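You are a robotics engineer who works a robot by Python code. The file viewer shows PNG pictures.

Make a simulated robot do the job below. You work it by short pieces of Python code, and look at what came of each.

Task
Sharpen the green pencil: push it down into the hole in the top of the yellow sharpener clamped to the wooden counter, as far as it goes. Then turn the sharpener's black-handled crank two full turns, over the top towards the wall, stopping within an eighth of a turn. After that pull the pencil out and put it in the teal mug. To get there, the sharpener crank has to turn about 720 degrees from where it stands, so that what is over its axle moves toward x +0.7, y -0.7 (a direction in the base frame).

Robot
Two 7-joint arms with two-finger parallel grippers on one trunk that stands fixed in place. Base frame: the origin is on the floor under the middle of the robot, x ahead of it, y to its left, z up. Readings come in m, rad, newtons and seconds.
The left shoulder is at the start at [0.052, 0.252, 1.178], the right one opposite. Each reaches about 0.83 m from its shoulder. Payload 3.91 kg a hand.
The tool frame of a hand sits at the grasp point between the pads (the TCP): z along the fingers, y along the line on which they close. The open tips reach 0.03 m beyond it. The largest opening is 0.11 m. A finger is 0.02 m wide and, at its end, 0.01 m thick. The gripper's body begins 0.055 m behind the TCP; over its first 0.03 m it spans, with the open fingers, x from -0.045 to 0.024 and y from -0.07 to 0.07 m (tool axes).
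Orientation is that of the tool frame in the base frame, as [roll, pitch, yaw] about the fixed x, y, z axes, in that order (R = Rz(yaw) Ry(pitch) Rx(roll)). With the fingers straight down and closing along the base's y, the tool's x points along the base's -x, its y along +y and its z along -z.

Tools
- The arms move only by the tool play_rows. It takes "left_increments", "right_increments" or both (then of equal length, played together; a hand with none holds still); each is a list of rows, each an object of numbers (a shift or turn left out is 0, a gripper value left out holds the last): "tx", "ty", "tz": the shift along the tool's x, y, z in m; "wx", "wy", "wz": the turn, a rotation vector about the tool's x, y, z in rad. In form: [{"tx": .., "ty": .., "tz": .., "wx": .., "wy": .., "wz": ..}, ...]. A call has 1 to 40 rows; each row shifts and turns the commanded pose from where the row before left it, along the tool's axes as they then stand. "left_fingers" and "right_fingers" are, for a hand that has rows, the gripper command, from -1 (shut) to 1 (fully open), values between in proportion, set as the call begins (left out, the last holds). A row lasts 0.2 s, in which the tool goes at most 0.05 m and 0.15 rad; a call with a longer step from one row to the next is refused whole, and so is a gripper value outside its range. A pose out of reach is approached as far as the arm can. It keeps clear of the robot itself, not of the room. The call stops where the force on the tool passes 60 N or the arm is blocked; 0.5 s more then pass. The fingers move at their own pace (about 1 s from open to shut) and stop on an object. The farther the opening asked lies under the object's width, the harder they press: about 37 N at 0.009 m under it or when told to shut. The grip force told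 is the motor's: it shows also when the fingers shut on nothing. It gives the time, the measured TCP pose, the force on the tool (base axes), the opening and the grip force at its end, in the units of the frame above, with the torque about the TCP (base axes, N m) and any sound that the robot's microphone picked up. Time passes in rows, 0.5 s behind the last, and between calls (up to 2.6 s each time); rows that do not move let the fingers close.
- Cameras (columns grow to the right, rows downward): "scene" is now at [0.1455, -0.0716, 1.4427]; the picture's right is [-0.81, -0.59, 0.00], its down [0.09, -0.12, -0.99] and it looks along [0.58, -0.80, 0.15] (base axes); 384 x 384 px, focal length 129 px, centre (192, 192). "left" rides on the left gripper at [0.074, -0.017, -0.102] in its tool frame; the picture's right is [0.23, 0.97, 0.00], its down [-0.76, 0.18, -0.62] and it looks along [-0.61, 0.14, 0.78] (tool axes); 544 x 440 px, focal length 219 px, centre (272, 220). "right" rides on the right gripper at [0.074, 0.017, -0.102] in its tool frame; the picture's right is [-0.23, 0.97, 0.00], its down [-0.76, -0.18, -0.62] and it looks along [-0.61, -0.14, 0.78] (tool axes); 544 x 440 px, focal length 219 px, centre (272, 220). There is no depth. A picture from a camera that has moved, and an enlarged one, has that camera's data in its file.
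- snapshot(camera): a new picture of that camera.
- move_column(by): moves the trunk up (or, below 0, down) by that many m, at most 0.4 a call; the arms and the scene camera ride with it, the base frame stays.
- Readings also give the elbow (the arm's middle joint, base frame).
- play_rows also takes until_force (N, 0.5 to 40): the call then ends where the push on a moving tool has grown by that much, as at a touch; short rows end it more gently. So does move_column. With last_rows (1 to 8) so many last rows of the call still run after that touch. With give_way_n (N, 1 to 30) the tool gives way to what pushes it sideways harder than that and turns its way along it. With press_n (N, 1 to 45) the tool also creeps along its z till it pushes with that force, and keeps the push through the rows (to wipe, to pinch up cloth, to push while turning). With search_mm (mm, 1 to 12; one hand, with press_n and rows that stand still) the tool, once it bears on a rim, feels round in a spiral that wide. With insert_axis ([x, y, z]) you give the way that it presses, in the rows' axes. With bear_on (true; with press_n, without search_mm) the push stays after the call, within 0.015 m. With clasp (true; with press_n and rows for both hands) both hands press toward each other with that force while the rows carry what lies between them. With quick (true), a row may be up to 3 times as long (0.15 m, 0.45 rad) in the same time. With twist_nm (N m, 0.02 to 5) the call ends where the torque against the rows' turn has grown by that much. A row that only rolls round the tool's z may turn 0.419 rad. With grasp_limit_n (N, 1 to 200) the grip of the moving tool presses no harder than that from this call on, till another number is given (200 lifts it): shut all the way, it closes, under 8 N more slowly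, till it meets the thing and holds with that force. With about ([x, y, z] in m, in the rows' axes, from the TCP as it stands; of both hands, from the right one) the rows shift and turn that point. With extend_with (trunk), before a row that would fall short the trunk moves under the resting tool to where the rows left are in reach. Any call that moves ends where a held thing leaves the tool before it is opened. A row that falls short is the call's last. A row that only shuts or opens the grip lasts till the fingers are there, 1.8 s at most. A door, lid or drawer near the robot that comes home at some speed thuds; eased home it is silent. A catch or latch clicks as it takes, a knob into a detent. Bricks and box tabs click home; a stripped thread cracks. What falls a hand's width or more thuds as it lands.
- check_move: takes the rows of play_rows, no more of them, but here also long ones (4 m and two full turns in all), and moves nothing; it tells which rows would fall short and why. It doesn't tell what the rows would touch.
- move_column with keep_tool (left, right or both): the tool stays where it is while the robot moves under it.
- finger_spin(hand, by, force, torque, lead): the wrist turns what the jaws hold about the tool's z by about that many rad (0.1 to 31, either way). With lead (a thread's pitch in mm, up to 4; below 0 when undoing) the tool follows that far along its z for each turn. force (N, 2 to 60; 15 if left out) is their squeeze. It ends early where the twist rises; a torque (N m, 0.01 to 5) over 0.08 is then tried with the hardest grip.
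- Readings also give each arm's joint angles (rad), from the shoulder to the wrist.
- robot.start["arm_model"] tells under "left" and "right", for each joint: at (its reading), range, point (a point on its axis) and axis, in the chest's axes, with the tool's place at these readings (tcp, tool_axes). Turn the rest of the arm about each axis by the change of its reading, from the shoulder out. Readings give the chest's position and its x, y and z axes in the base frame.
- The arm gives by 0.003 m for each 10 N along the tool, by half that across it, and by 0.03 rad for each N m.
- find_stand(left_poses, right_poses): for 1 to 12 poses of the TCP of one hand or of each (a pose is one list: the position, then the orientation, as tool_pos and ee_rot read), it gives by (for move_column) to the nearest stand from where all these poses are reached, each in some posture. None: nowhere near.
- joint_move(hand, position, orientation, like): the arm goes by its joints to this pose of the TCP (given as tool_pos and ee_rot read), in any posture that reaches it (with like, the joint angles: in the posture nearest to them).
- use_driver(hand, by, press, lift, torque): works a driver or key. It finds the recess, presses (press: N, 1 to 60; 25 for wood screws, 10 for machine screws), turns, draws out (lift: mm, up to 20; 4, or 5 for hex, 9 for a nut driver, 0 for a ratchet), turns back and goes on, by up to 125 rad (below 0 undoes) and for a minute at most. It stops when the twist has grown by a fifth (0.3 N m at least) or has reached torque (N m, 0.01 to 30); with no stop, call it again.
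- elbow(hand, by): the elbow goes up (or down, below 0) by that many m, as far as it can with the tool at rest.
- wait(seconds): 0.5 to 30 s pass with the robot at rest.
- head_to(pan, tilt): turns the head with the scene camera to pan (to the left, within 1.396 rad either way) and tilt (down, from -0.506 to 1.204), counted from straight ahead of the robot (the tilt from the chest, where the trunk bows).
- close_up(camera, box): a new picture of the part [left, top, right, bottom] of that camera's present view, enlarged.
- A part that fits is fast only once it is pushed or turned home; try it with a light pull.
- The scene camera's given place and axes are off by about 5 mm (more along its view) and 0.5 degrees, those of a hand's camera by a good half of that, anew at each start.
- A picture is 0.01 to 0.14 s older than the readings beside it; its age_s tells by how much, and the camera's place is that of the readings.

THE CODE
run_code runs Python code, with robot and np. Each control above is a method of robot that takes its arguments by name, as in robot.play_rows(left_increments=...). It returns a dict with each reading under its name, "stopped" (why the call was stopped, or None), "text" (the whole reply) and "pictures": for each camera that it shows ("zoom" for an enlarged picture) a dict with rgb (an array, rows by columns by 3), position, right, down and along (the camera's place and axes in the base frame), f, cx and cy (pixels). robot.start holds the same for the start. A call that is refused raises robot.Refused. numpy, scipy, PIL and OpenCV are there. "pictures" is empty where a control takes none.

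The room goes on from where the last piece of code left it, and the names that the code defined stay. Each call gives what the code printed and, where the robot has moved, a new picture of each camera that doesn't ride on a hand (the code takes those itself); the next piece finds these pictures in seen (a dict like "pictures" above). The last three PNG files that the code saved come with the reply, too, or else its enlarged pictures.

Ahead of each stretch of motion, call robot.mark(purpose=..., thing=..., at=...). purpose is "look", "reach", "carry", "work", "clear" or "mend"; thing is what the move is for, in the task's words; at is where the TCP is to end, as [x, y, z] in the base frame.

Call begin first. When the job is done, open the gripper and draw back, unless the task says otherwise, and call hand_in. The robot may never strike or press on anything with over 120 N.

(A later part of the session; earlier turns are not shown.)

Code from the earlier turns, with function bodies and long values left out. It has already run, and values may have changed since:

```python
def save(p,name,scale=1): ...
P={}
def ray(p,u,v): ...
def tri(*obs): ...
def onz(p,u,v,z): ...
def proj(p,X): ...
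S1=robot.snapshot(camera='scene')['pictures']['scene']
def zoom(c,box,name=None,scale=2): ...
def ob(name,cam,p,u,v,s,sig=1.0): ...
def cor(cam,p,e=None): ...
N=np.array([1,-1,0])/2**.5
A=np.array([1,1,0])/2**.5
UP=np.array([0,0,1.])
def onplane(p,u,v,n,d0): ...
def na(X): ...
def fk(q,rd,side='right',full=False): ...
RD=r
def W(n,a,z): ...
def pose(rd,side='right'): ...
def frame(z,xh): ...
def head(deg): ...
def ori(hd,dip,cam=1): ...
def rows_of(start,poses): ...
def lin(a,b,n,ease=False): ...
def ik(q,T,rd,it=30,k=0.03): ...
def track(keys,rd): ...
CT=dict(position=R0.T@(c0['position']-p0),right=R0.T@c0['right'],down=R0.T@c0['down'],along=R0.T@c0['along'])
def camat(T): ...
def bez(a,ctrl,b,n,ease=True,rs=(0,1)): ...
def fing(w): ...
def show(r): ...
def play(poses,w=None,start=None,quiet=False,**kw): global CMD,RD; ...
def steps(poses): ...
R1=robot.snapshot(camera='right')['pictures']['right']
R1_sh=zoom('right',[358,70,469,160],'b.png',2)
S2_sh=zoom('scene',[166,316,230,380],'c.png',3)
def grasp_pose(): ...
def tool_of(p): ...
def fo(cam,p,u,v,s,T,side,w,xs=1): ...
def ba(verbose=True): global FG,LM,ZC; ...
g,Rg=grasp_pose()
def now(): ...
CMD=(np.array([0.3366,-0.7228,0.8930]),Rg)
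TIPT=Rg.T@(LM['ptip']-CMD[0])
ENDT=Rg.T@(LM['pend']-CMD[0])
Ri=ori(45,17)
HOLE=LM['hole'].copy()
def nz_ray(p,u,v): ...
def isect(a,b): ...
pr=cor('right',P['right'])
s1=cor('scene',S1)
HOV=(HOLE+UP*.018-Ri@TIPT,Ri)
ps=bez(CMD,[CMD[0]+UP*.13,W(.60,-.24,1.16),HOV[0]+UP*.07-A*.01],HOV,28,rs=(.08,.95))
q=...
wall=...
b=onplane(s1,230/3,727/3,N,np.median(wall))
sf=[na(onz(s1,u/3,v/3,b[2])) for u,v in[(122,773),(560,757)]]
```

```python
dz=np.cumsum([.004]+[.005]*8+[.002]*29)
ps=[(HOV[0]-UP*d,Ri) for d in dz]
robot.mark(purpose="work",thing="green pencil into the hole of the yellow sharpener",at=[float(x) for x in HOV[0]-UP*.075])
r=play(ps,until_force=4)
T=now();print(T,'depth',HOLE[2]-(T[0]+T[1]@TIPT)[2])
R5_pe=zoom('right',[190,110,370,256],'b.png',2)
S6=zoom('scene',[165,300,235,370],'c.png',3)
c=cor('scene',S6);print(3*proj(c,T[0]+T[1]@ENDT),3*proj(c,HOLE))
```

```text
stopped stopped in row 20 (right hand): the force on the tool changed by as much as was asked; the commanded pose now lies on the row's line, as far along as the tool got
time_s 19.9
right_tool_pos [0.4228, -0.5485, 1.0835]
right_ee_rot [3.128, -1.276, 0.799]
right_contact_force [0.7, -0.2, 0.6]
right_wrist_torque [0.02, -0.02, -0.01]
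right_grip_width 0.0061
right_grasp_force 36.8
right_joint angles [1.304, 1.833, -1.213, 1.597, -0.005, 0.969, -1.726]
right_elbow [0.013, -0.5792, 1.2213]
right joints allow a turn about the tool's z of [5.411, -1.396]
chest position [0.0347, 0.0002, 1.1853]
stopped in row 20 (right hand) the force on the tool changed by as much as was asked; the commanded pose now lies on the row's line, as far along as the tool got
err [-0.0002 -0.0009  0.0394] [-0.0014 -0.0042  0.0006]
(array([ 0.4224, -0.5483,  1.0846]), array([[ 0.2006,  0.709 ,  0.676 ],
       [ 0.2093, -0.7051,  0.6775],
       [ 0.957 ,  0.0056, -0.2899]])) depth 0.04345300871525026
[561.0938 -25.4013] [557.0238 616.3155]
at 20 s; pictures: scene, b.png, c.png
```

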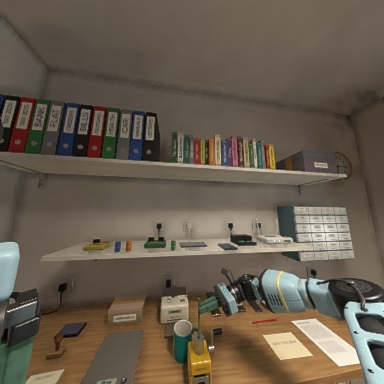

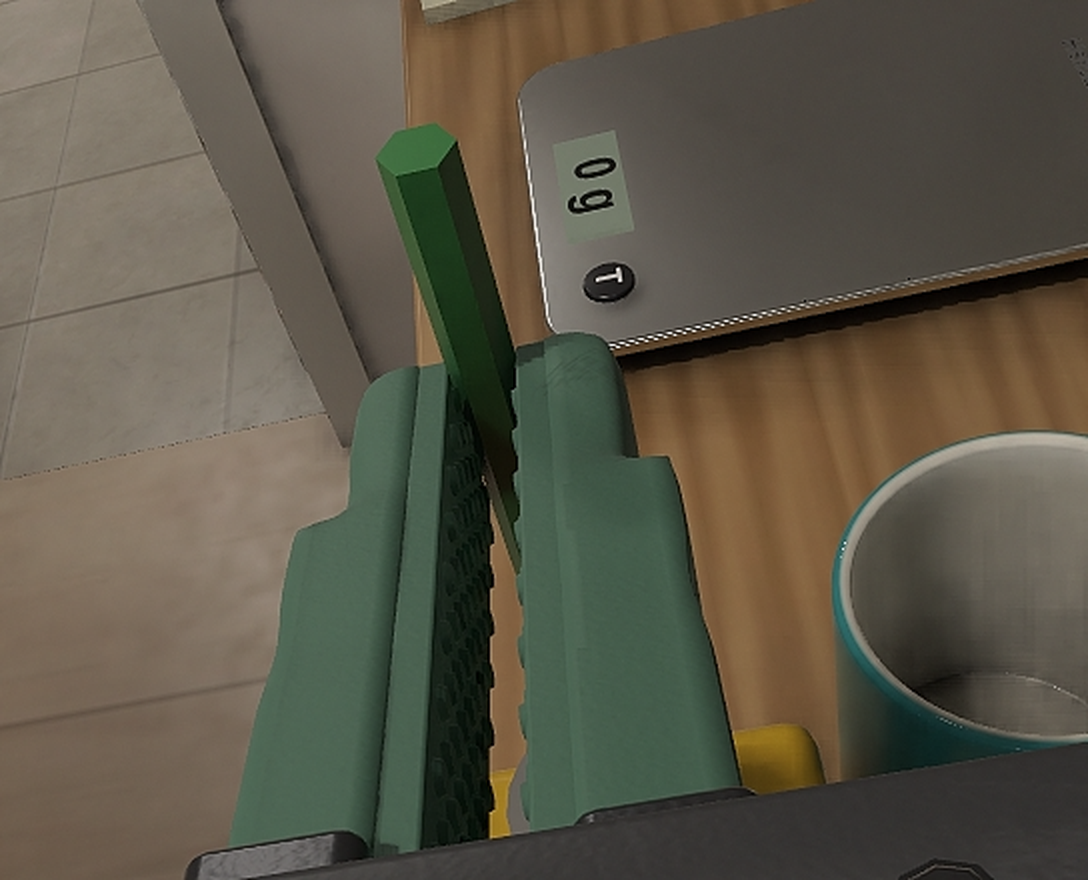

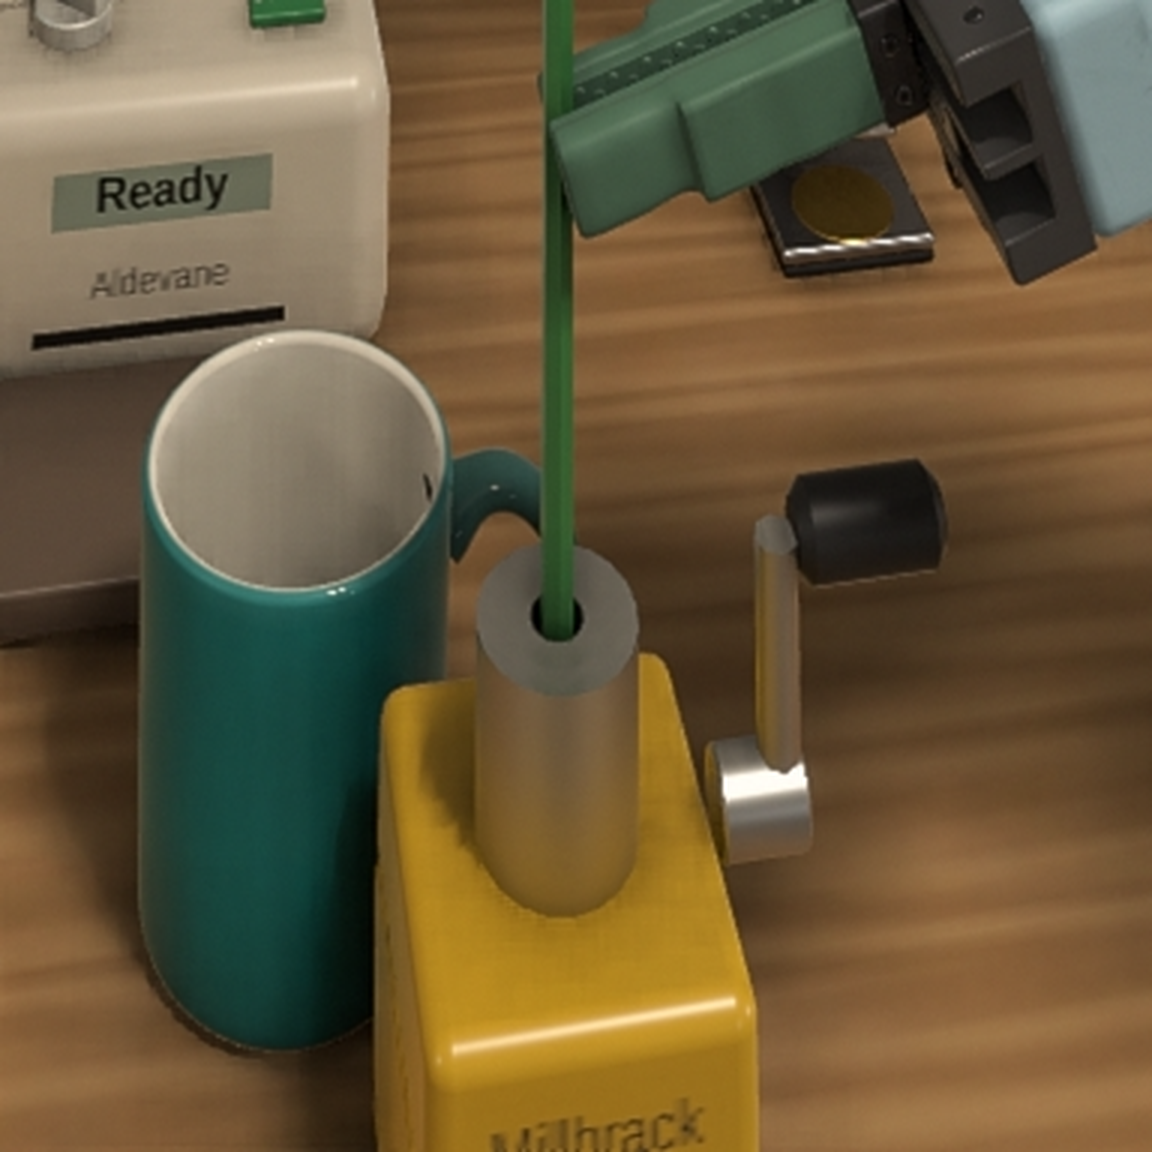

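```python
CMD=(np.array([HOV[0][0],HOV[0][1],1.0845]),Ri)
ps=[(CMD[0]-UP*d,Ri) for d in np.cumsum([.0008]*25)]
robot.mark(purpose="work",thing="green pencil pushed home in the sharpener",at=[float(x) for x in CMD[0]-UP*.002])
r=play(ps,until_force=10)
T=now();print(T,'depth',HOLE[2]-(T[0]+T[1]@TIPT)[2])
R5_pe=zoom('right',[190,110,370,256],'b.png',2)
S6=zoom('scene',[165,295,235,365],'c.png',3)
c=cor('scene',S6);print(3*proj(c,T[0]+T[1]@ENDT),3*proj(c,HOLE))
# tube foot
c=cor('scene',S2_sh);d=HOLE-c['position'];d[2]=0;d/=np.linalg.norm(d);print('tube foot z',onplane(c,594/3,716/3,d,HOLE@d-.018))
```

```text
stopped stopped in row 8 (right hand): the force on the tool changed by as much as was asked; the commanded pose now lies on the row's line, as far along as the tool got
time_s 22.1
right_tool_pos [0.4228, -0.5484, 1.0832]
right_ee_rot [3.115, -1.284, 0.81]
right_contact_force [-0.2, 0.0, 2.9]
right_wrist_torque [0.09, -0.11, 0.02]
right_grip_width 0.0061
right_grasp_force 36.7
right_joint angles [1.307, 1.833, -1.22, 1.597, 0.007, 0.967, -1.74]
right_elbow [0.013, -0.5792, 1.2213]
right joints allow a turn about the tool's z of [5.411, -1.396]
chest position [0.0346, 0.0004, 1.1852]
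stopped in row 8 (right hand) the force on the tool changed by as much as was asked; the commanded pose now lies on the row's line, as far along as the tool got
err [-0.0002 -0.0008  0.0187] [ 0.0018 -0.0124 -0.0009]
(array([ 0.4223, -0.5483,  1.0835]), array([[ 0.193 ,  0.7084,  0.6789],
       [ 0.2075, -0.7057,  0.6774],
       [ 0.959 ,  0.0101, -0.2832]])) depth 0.044296197185989095
[562.6843  61.4365] [557.6509 698.4341]
tube foot z [ 0.4321 -0.5134  0.9457]
at 22 s; pictures: scene, b.png, c.png
```

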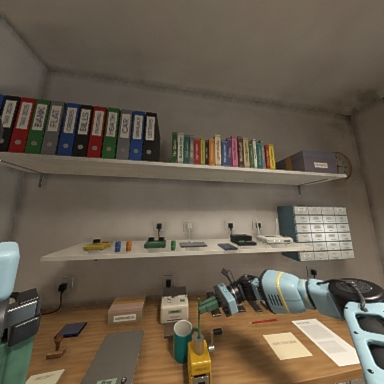

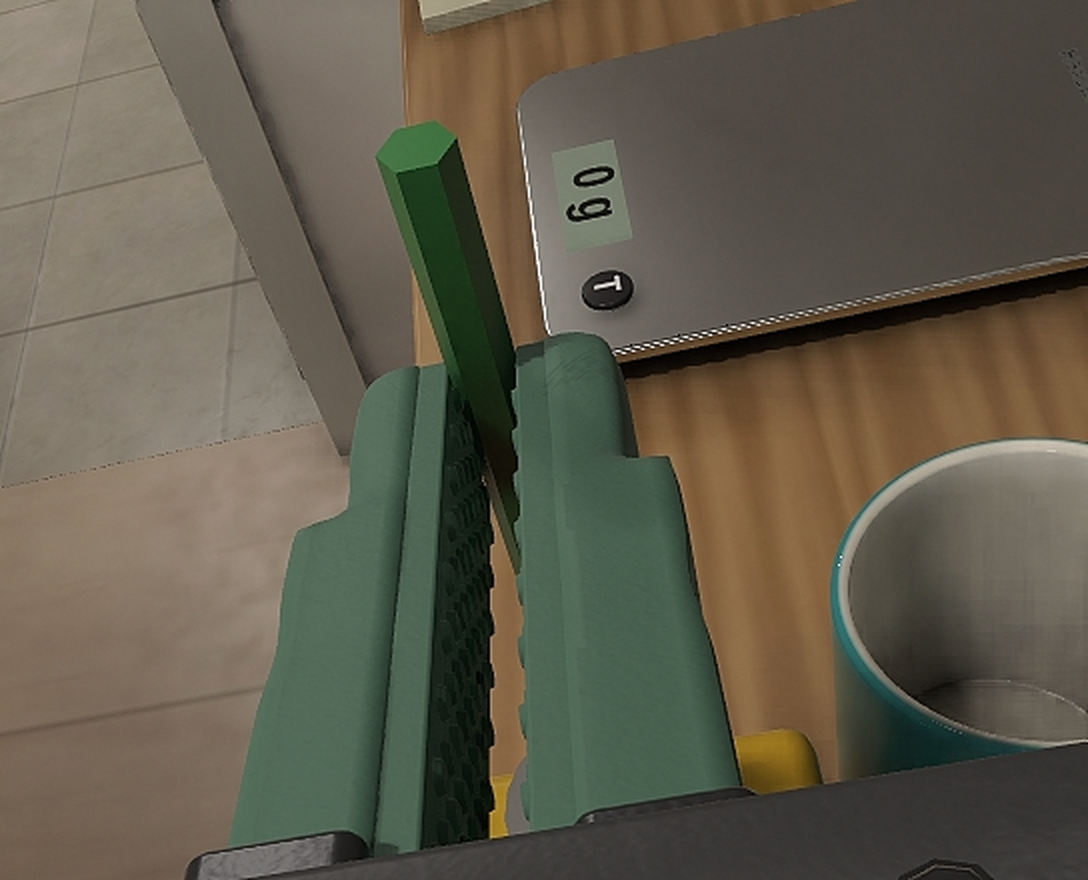

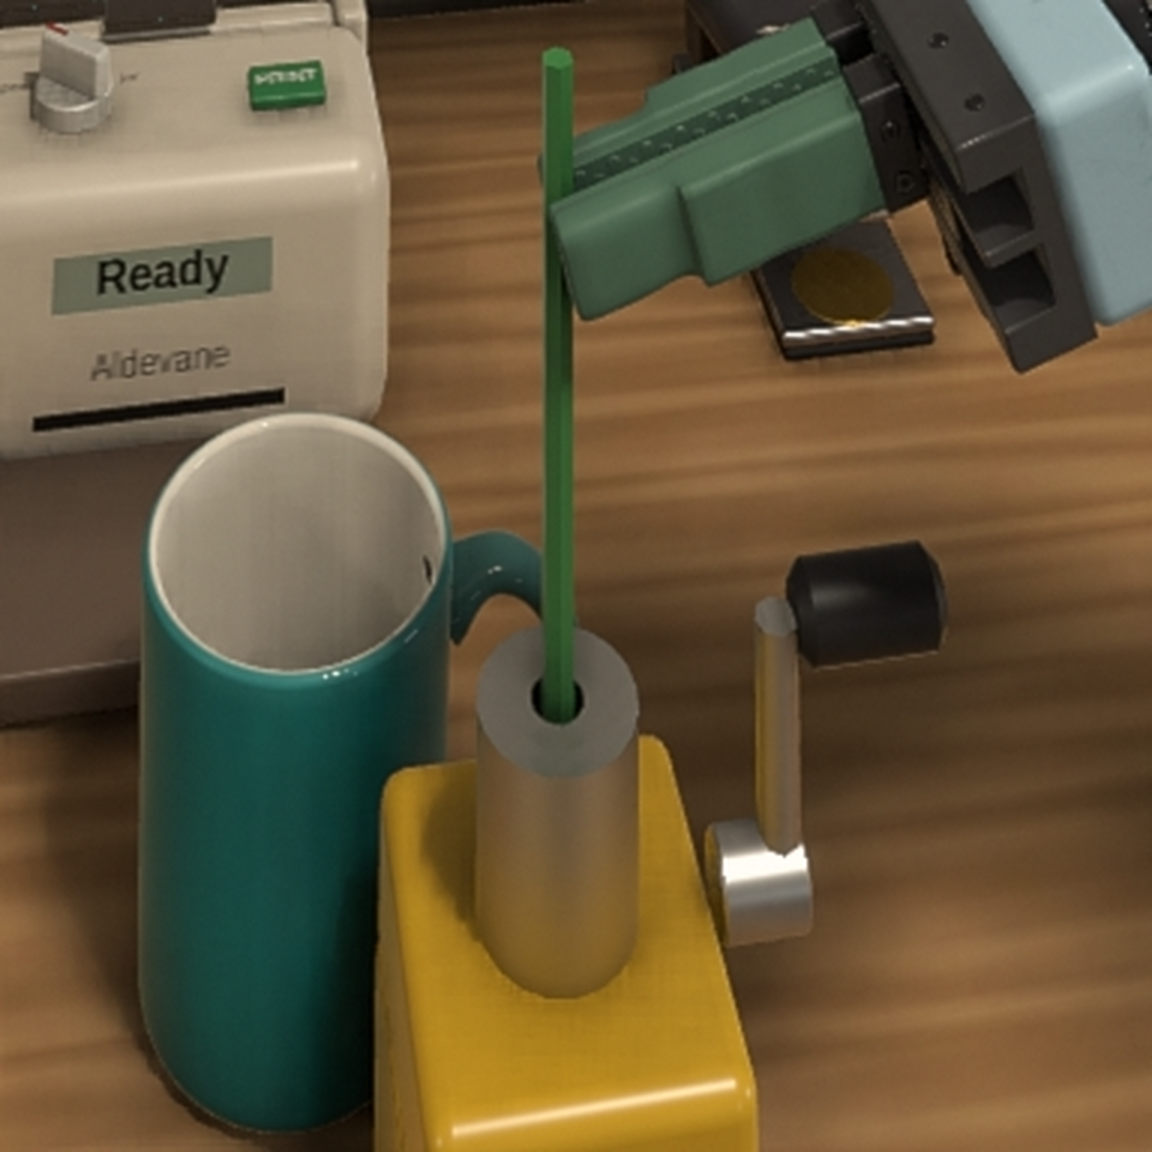

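```python
c=cor('right',R1_sh)
print('knob dia',np.linalg.norm(np.cross(ray(c,300/2,486/2)[1],A))and[abs((LM['knobout']-c['position'])@(lambda n:n/np.linalg.norm(n))(np.cross(ray(c,u/2,v/2)[1],A))) for u,v in[(300,488),(230,683)]])
CMD=(np.array([0.4228,-0.5480,1.0833]),Ri)
Rk=ori(45,30)
AX=W(0.6866,-0.139,0.9450);RC=0.0502
def crank(th,rad=RC): return (AX+rad*(UP*np.cos(th)+N*np.sin(th))-Rk[:,2]*.015,Rk)
K0=crank(0)
ps=[CMD,CMD]+bez(CMD,[CMD[0]-A*.06,K0[0]+UP*.04-A*.01],K0,11);print(steps(ps))
ck=robot.check_move(right_increments=rows_of(CMD,ps+[crank(t) for t in np.linspace(0,4*np.pi,25)[1:]]))['text'];print(ck)
if ck.startswith('every'):
    robot.mark(purpose="reach",thing="black handle of the sharpener's crank",at=[float(x) for x in K0[0]])
    r=play(ps,w=.044)
    T=now();print(T)
    R6=robot.snapshot(camera='right')['pictures']['right'];save(R6,'a.png',2)
    R6_k=zoom('right',[190,110,370,256],'b.png',2)
    S7=zoom('scene',[165,295,245,375],'c.png',3)
    c=cor('right',R6_k);print([2*proj(c,LM[n]) for n in('knobout','hubout','armtop','hole')])
```

```text
knob dia [np.float64(0.008976388774817311), np.float64(0.008474815290817042)]
(np.float64(0.015042555538920364), np.float64(0.030854693688524868))
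every row is in reach
stopped None
time_s 25.6
right_tool_pos [0.3779, -0.5914, 1.0027]
right_ee_rot [3.135, -1.045, 0.785]
right_contact_force [1.2, 0.2, -0.1]
right_wrist_torque [0.0, -0.01, 0.01]
right_grip_width 0.0439
right_grasp_force 0.0
right_joint angles [1.206, 1.852, -1.309, 1.511, -0.113, 1.004, -1.808]
right_elbow [0.012, -0.58, 1.2246]
right joints allow a turn about the tool's z of [5.585, -1.396]
chest position [0.0349, -0.0, 1.1853]
err [-0.0001  0.0016  0.    ] [-0.0039 -0.0008 -0.0061]
(array([ 0.3772, -0.5923,  1.0035]), array([[ 0.353 ,  0.708 ,  0.6117],
       [ 0.3574, -0.7062,  0.6111],
       [ 0.8647,  0.0029, -0.5023]]))
[array([529.1047, 590.8167]), array([559.3369, 518.041 ]), array([476.5774, 281.9155]), array([456.0569,  21.455 ])]
at 26 s; pictures: scene, a.png, b.png, c.png
```

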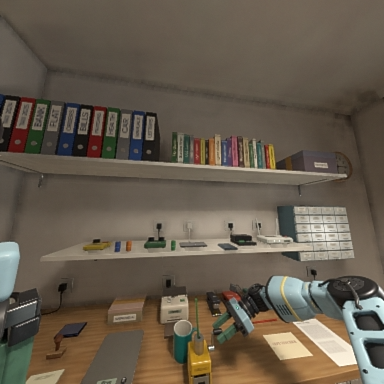

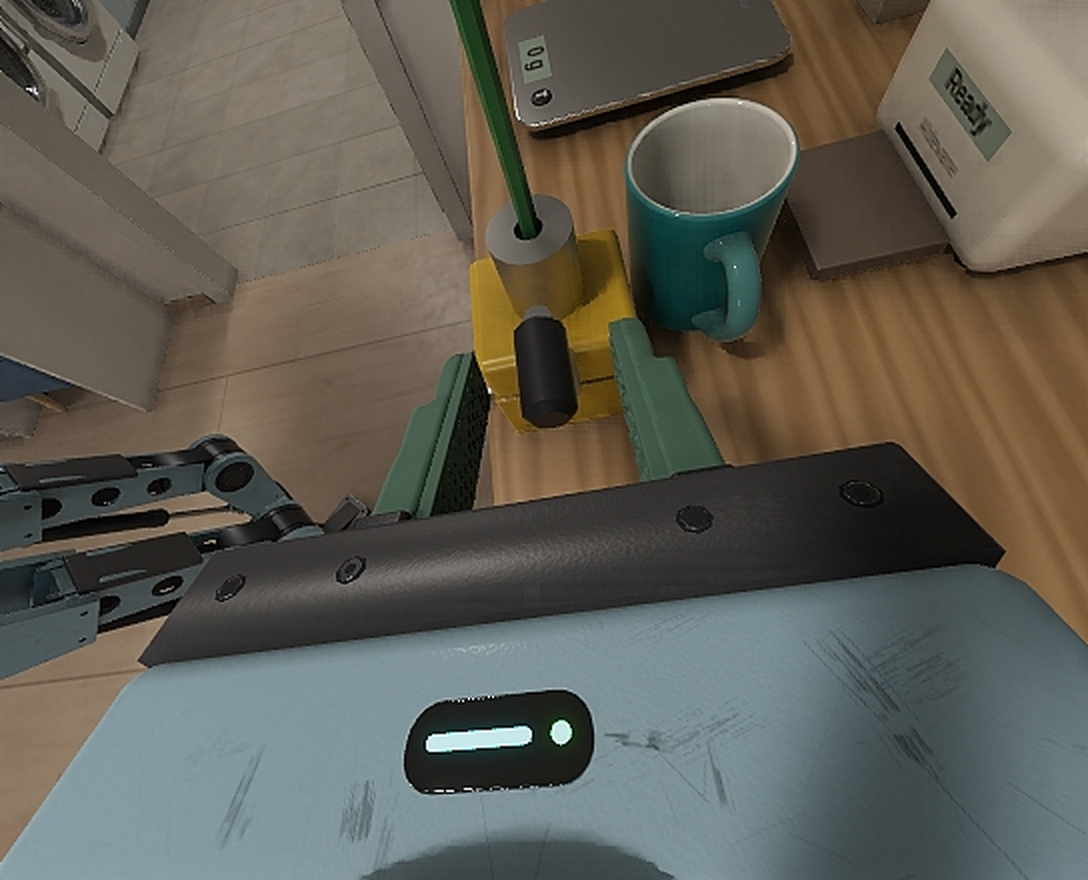

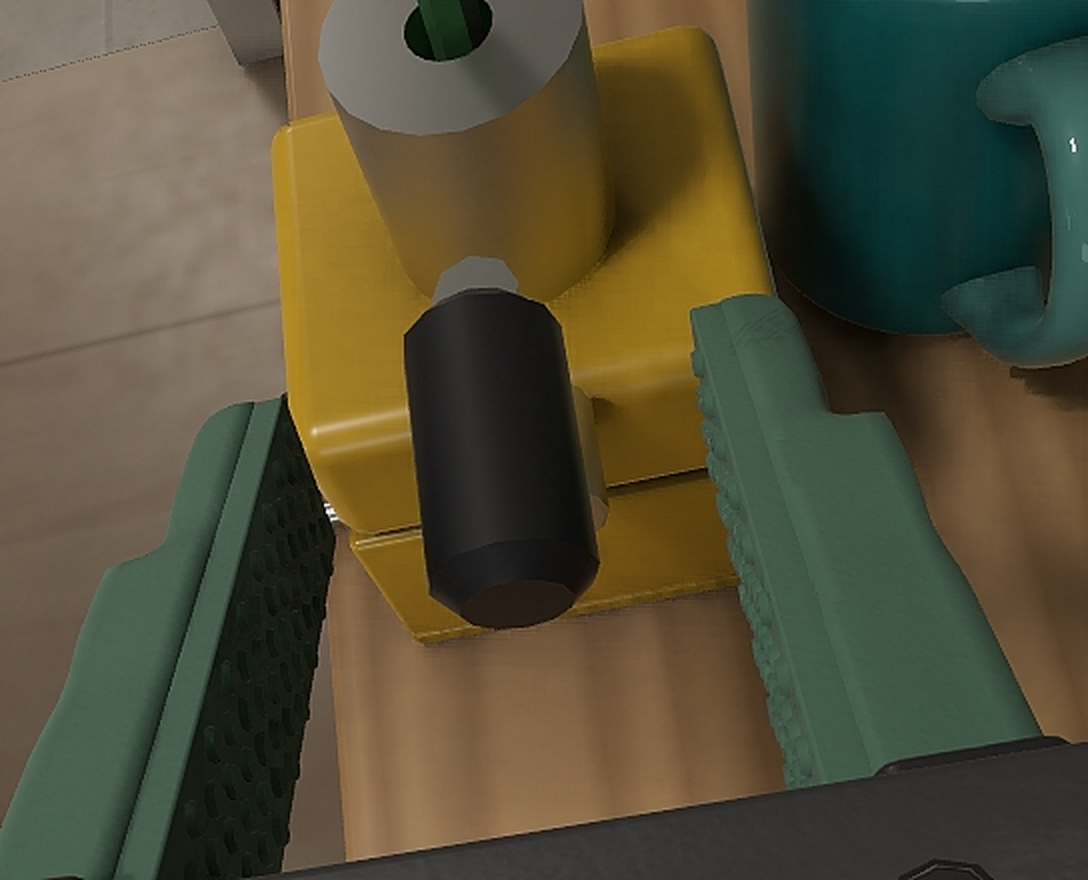

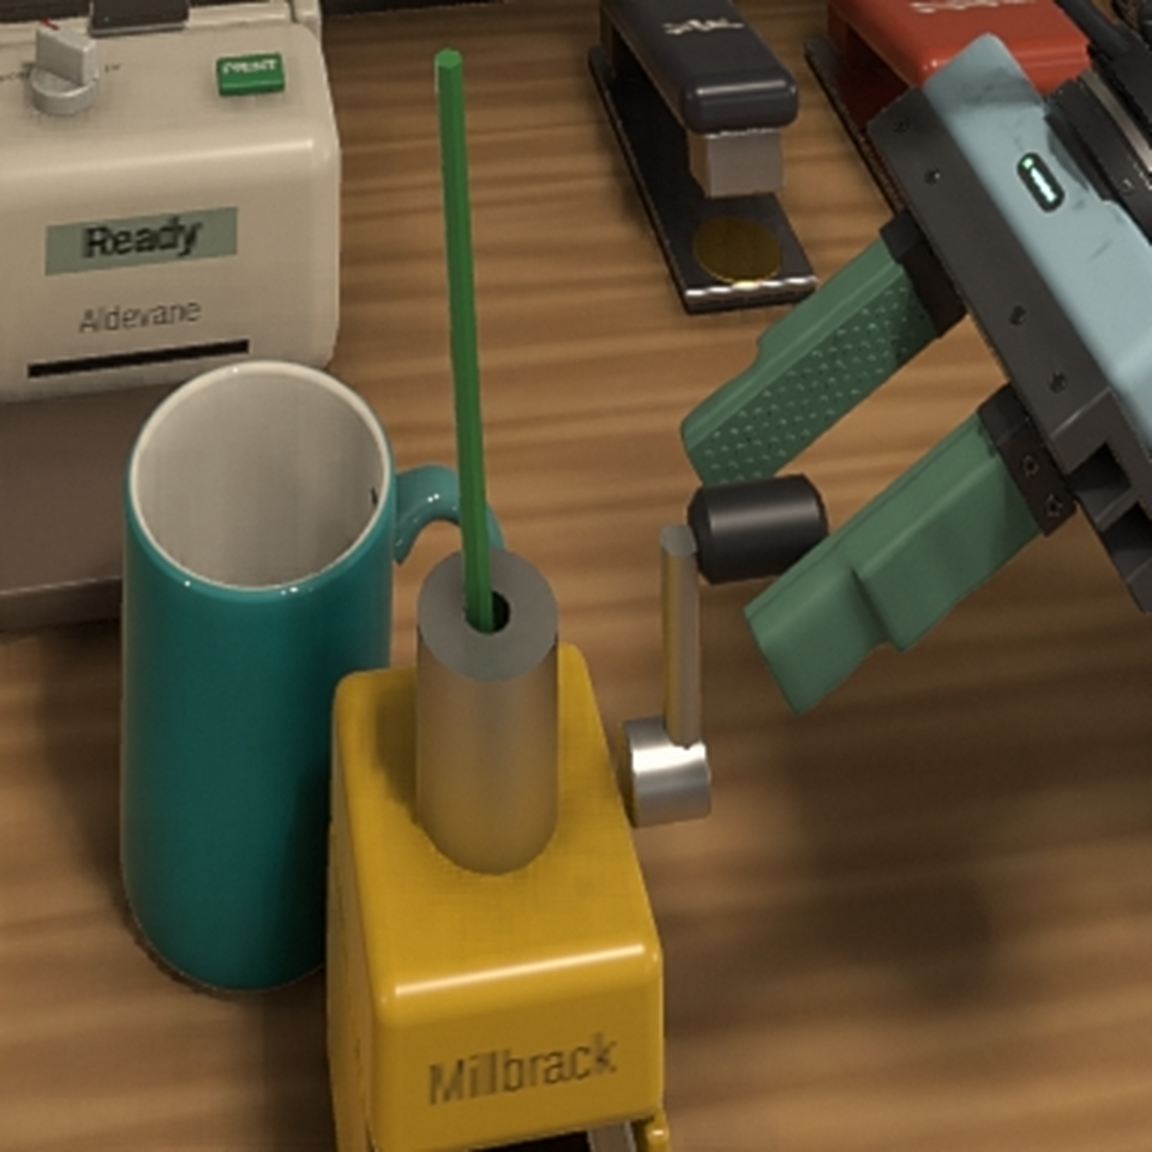

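```python
R6_mug=zoom('right',[295,35,425,140])
robot.mark(purpose="reach",thing="black handle of the sharpener's crank",at=[float(x) for x in K0[0]])
r=play([CMD],w=0,grasp_limit_n=16)
R7_k=zoom('right',[190,110,370,256],'a.png',2)
if 0.013<r['right_grip_width']<0.02:
    th=np.radians(np.cumsum([6,10]+[12]*13+[8]))
    robot.mark(purpose="work",thing="sharpener's black-handled crank",at=[float(x) for x in crank(np.pi)[0]])
    r=play([crank(t) for t in th])
    R8_k=zoom('right',[190,110,370,256],'b.png',2)
    S8=zoom('scene',[165,295,253,383],'c.png',3)
```

```text
stopped None
time_s 27.3
right_tool_pos [0.3778, -0.5915, 1.0026]
right_ee_rot [3.14, -1.047, 0.785]
right_contact_force [0.4, 0.4, 0.0]
right_mean force [0.05, -0.04, -0.15]
right_wrist_torque [0.01, 0.01, 0.02]
right_grip_width 0.018
right_grasp_force 13.7
right_joint angles [1.206, 1.85, -1.311, 1.51, -0.112, 1.005, -1.81]
right_elbow [0.012, -0.58, 1.2246]
right joints allow a turn about the tool's z of [5.585, -1.396]
chest position [0.0349, -0.0, 1.1853]
err [-0.0002  0.0015 -0.0001] [-0.0007 -0.0004 -0.0018]
stopped None
time_s 31.0
right_tool_pos [0.3798, -0.5922, 0.9008]
right_ee_rot [-3.137, -1.045, 0.779]
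right_contact_force [2.4, -1.5, 0.5]
right_wrist_torque [0.07, 0.06, 0.1]
right_grip_width 0.0178
right_grasp_force 13.9
right_joint angles [1.072, 1.682, -1.415, 1.37, 0.063, 0.97, -2.089]
right_elbow [0.051, -0.5843, 1.1832]
right joints allow a turn about the tool's z of [5.236, -0.873]
chest position [0.0339, -0.0007, 1.1848]
err [ 0.0018  0.0008 -0.0015] [ 0.0001  0.0032 -0.0024]
at 31 s; pictures: scene, a.png, b.png, c.png
```

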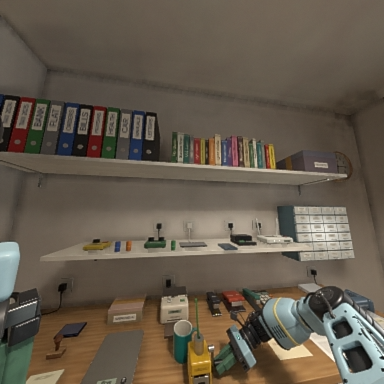

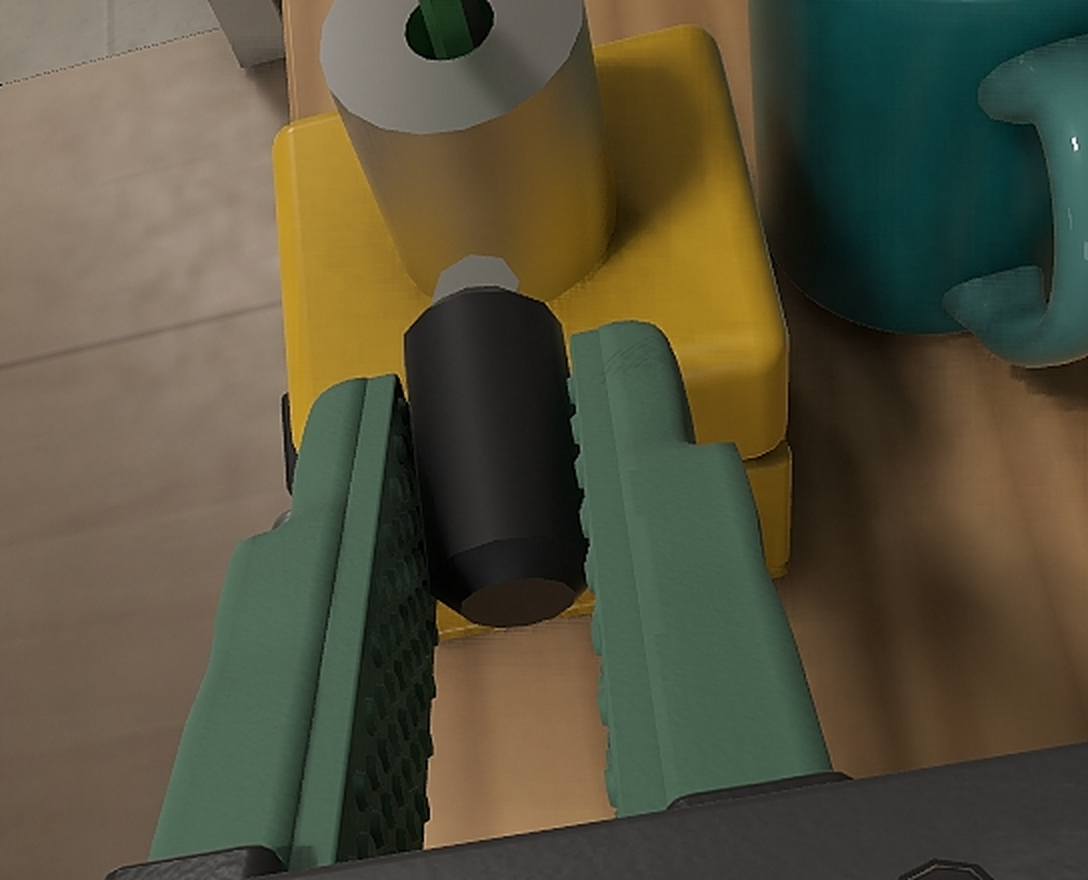

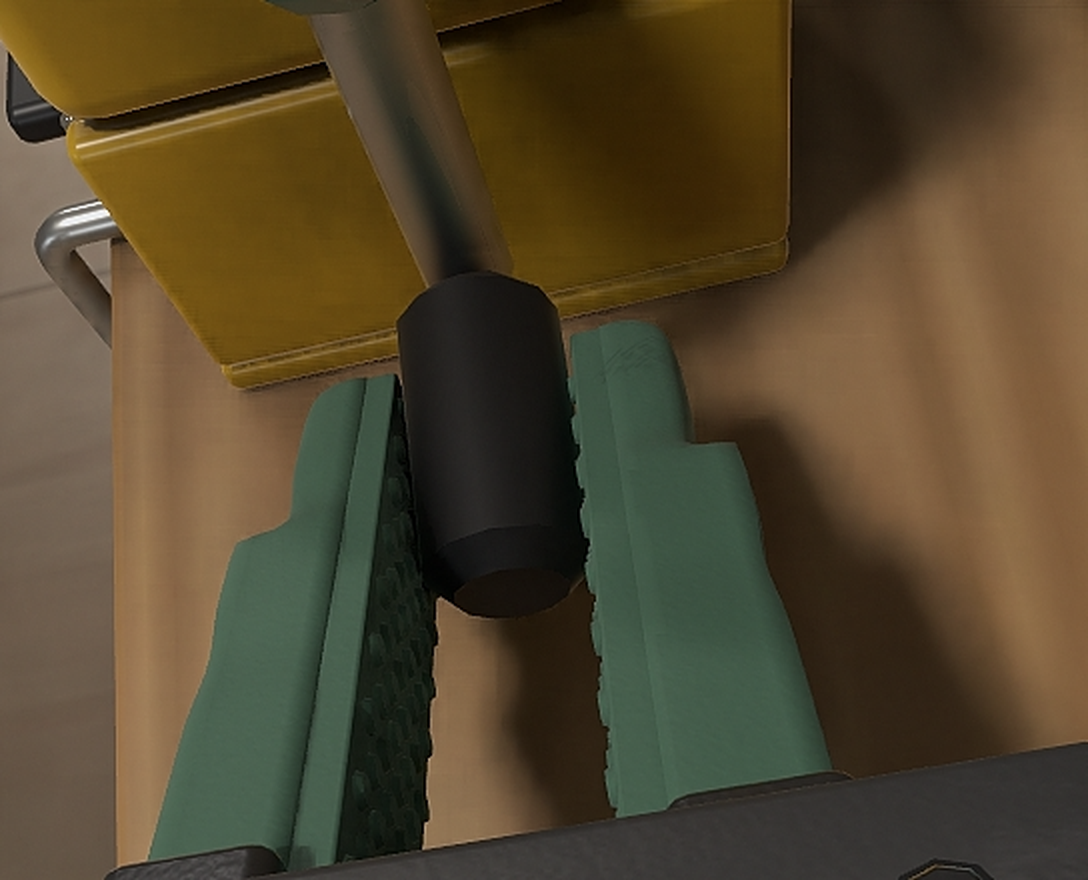

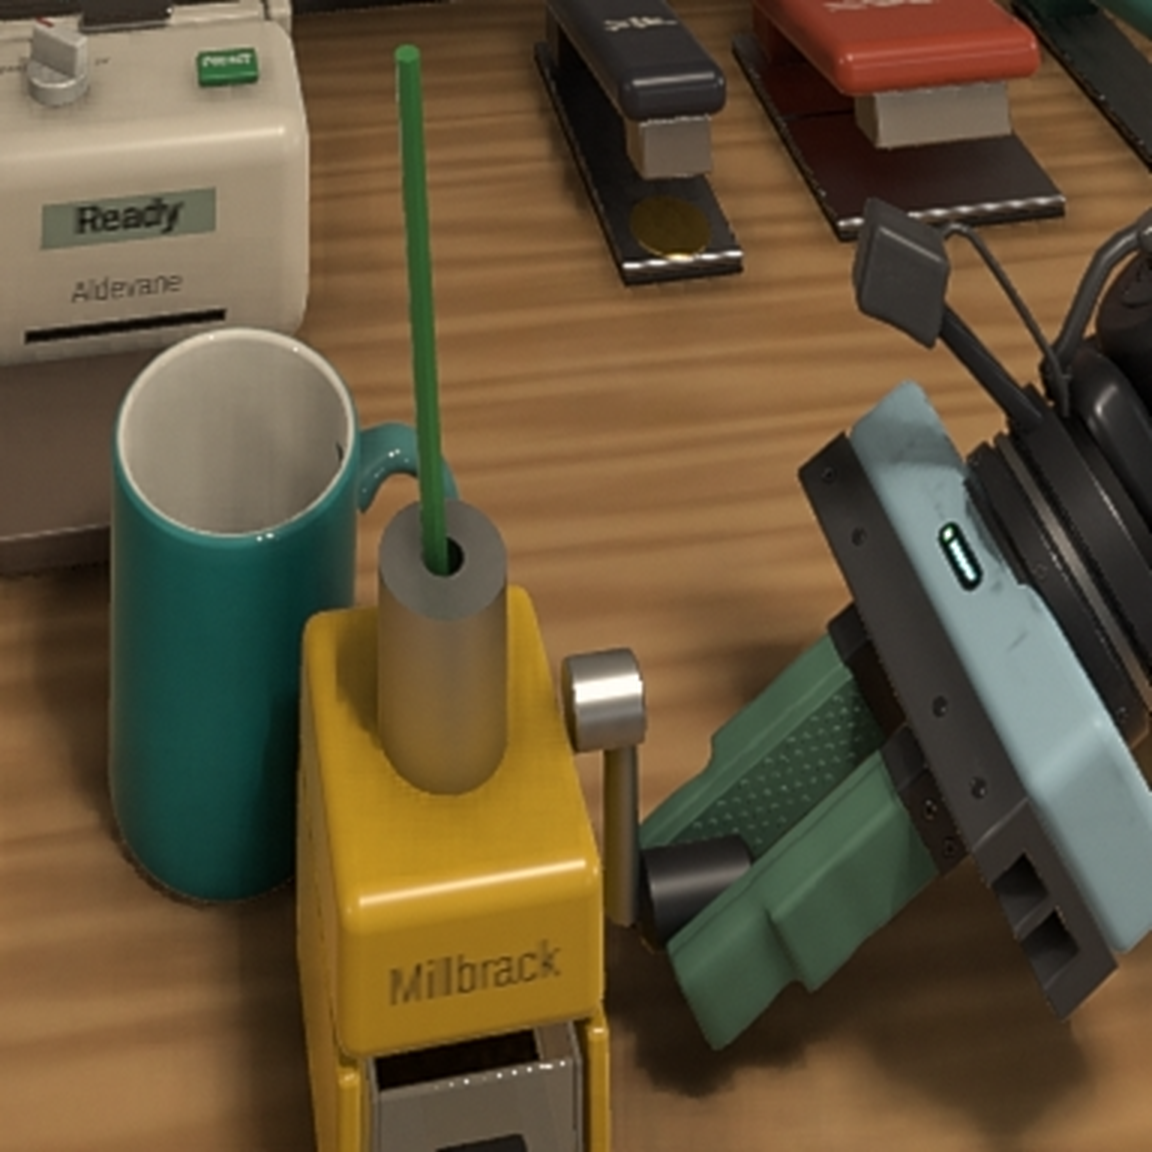

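```python
inc=np.array([7,11]+[14]*36+[11,7]);print(inc.sum())
th=np.pi+np.radians(np.cumsum(inc))
robot.mark(purpose="work",thing="sharpener's black-handled crank",at=[float(x) for x in K0[0]])
r=play([crank(t) for t in th])
R9=robot.snapshot(camera='right')['pictures']['right'];save(R9,'a.png',2)
R9_k=zoom('right',[190,110,370,256],'b.png',2)
S9=zoom('scene',[165,295,235,365],'c.png',3)
```

```text
540
stopped None
time_s 39.5
right_tool_pos [0.3764, -0.5904, 1.0069]
right_ee_rot [-3.123, -1.052, 0.768]
right_contact_force [-3.4, 4.0, 4.2]
right_wrist_torque [0.24, 0.12, 0.06]
right_grip_width 0.0177
right_grasp_force 15.9
right_joint angles [0.874, 1.89, -1.108, 1.508, 0.07, 1.016, -1.929]
right_elbow [0.0289, -0.5778, 1.2517]
right joints allow a turn about the tool's z of [5.585, -1.222]
chest position [0.0338, -0.0002, 1.1841]
err [-0.0016  0.0026  0.0042] [ 0.01    0.0031 -0.0013]
at 40 s; pictures: scene, a.png, b.png, c.png
```

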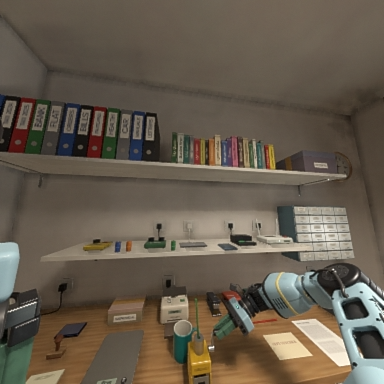

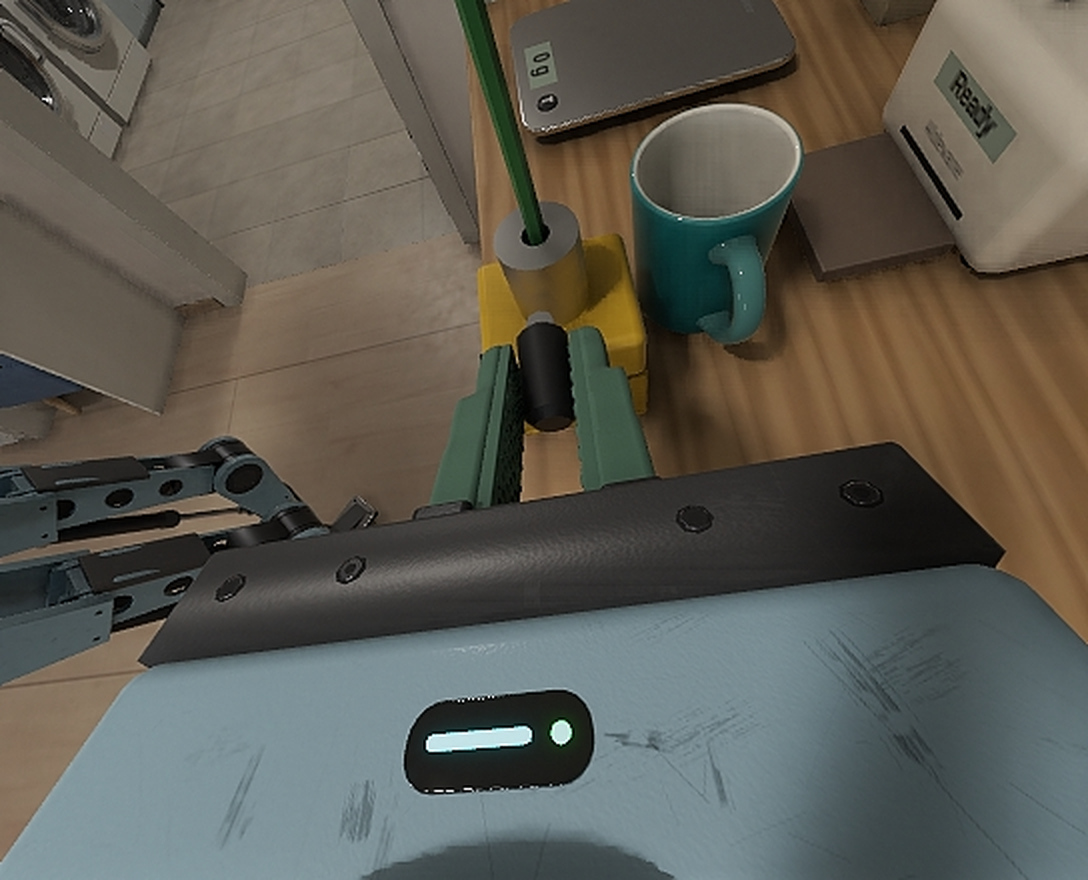

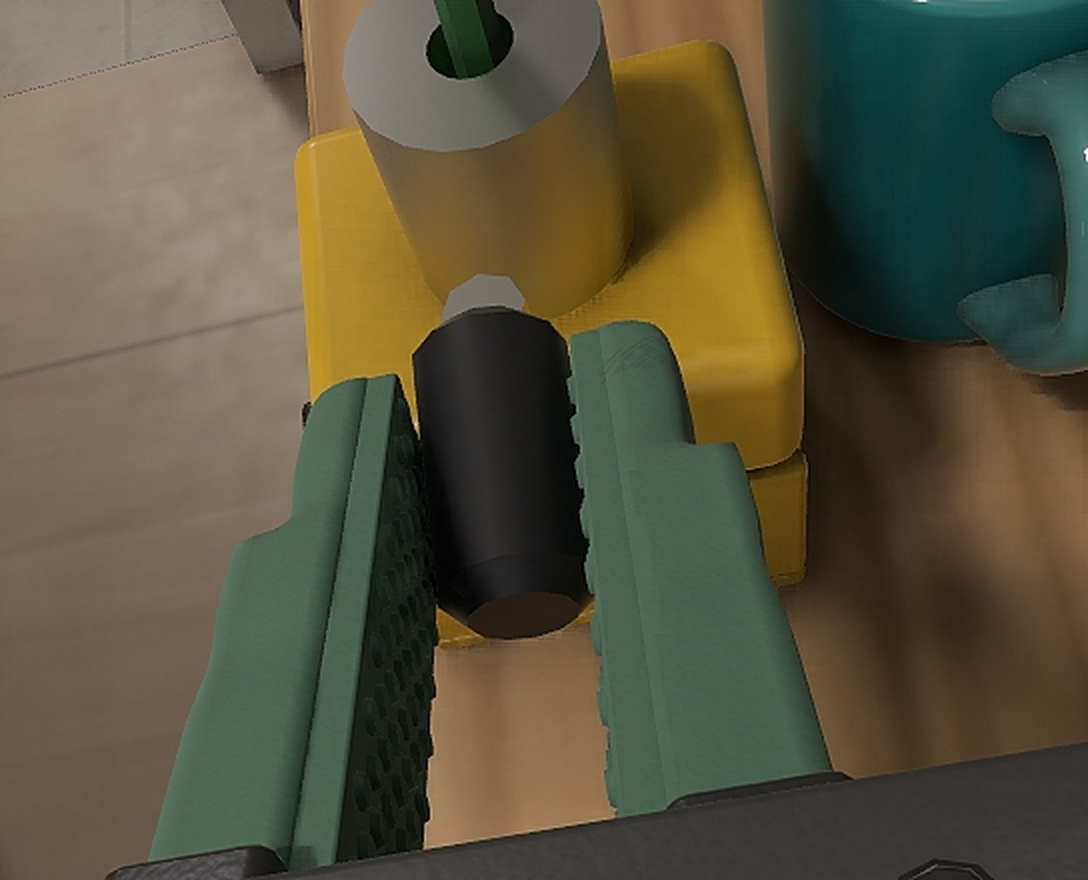

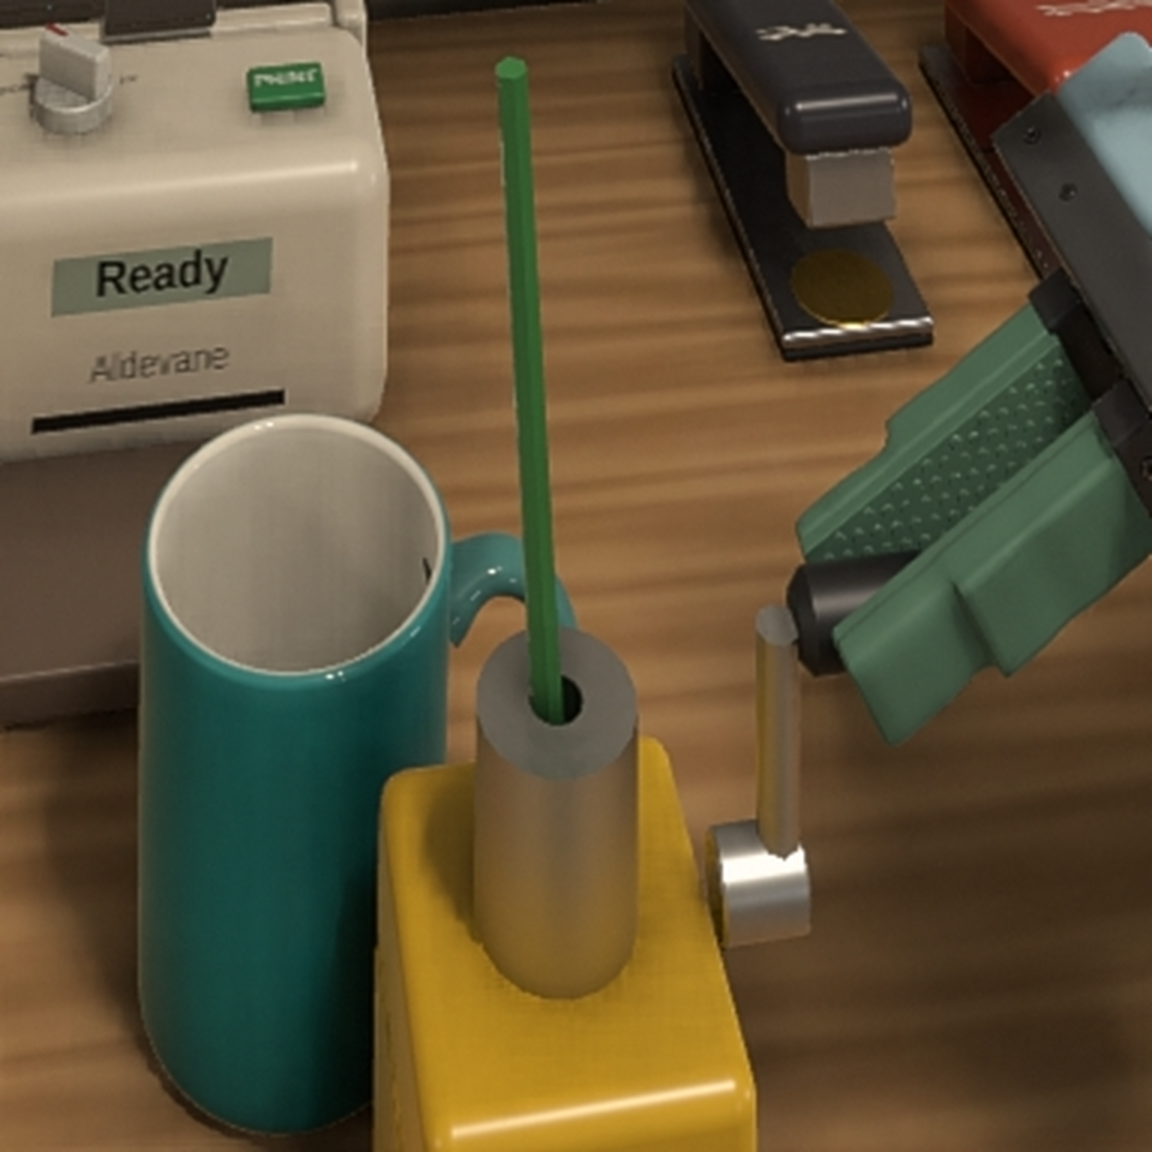

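```python
T9=now();print(T9)
R9=robot.snapshot(camera='right')['pictures']['right']
R9_m=zoom('right',[300,38,420,135],'a.png',2)
R9_p=zoom('right',[170,0,330,130],'b.png',2)
c=cor('scene',S2_sh)
for uv in [(140,215),(472,215),(306,74),(310,364),(152,220),(462,213)]:
    X=onz(c,uv[0]/3,uv[1]/3,LM['mug'][2]);print(na(X),np.linalg.norm(X-LM['mug']))
```

```text
(array([ 0.3761, -0.5905,  1.007 ]), array([[ 0.3554,  0.7097,  0.6082],
       [ 0.3465, -0.7044,  0.6195],
       [ 0.8681, -0.0094, -0.4963]]))
[0.7797 0.0287 0.9555] 0.03964932038009963
[ 0.7686 -0.049   0.9555] 0.03892186565626261
[ 0.8147 -0.0136  0.9555] 0.041753369816014435
[ 0.7367 -0.0079  0.9555] 0.03644358790265732
[0.7779 0.0259 0.9555] 0.03663779923148739
[ 0.7694 -0.0468  0.9555] 0.03657705995619702
at 40 s; pictures: a.png, b.png
```

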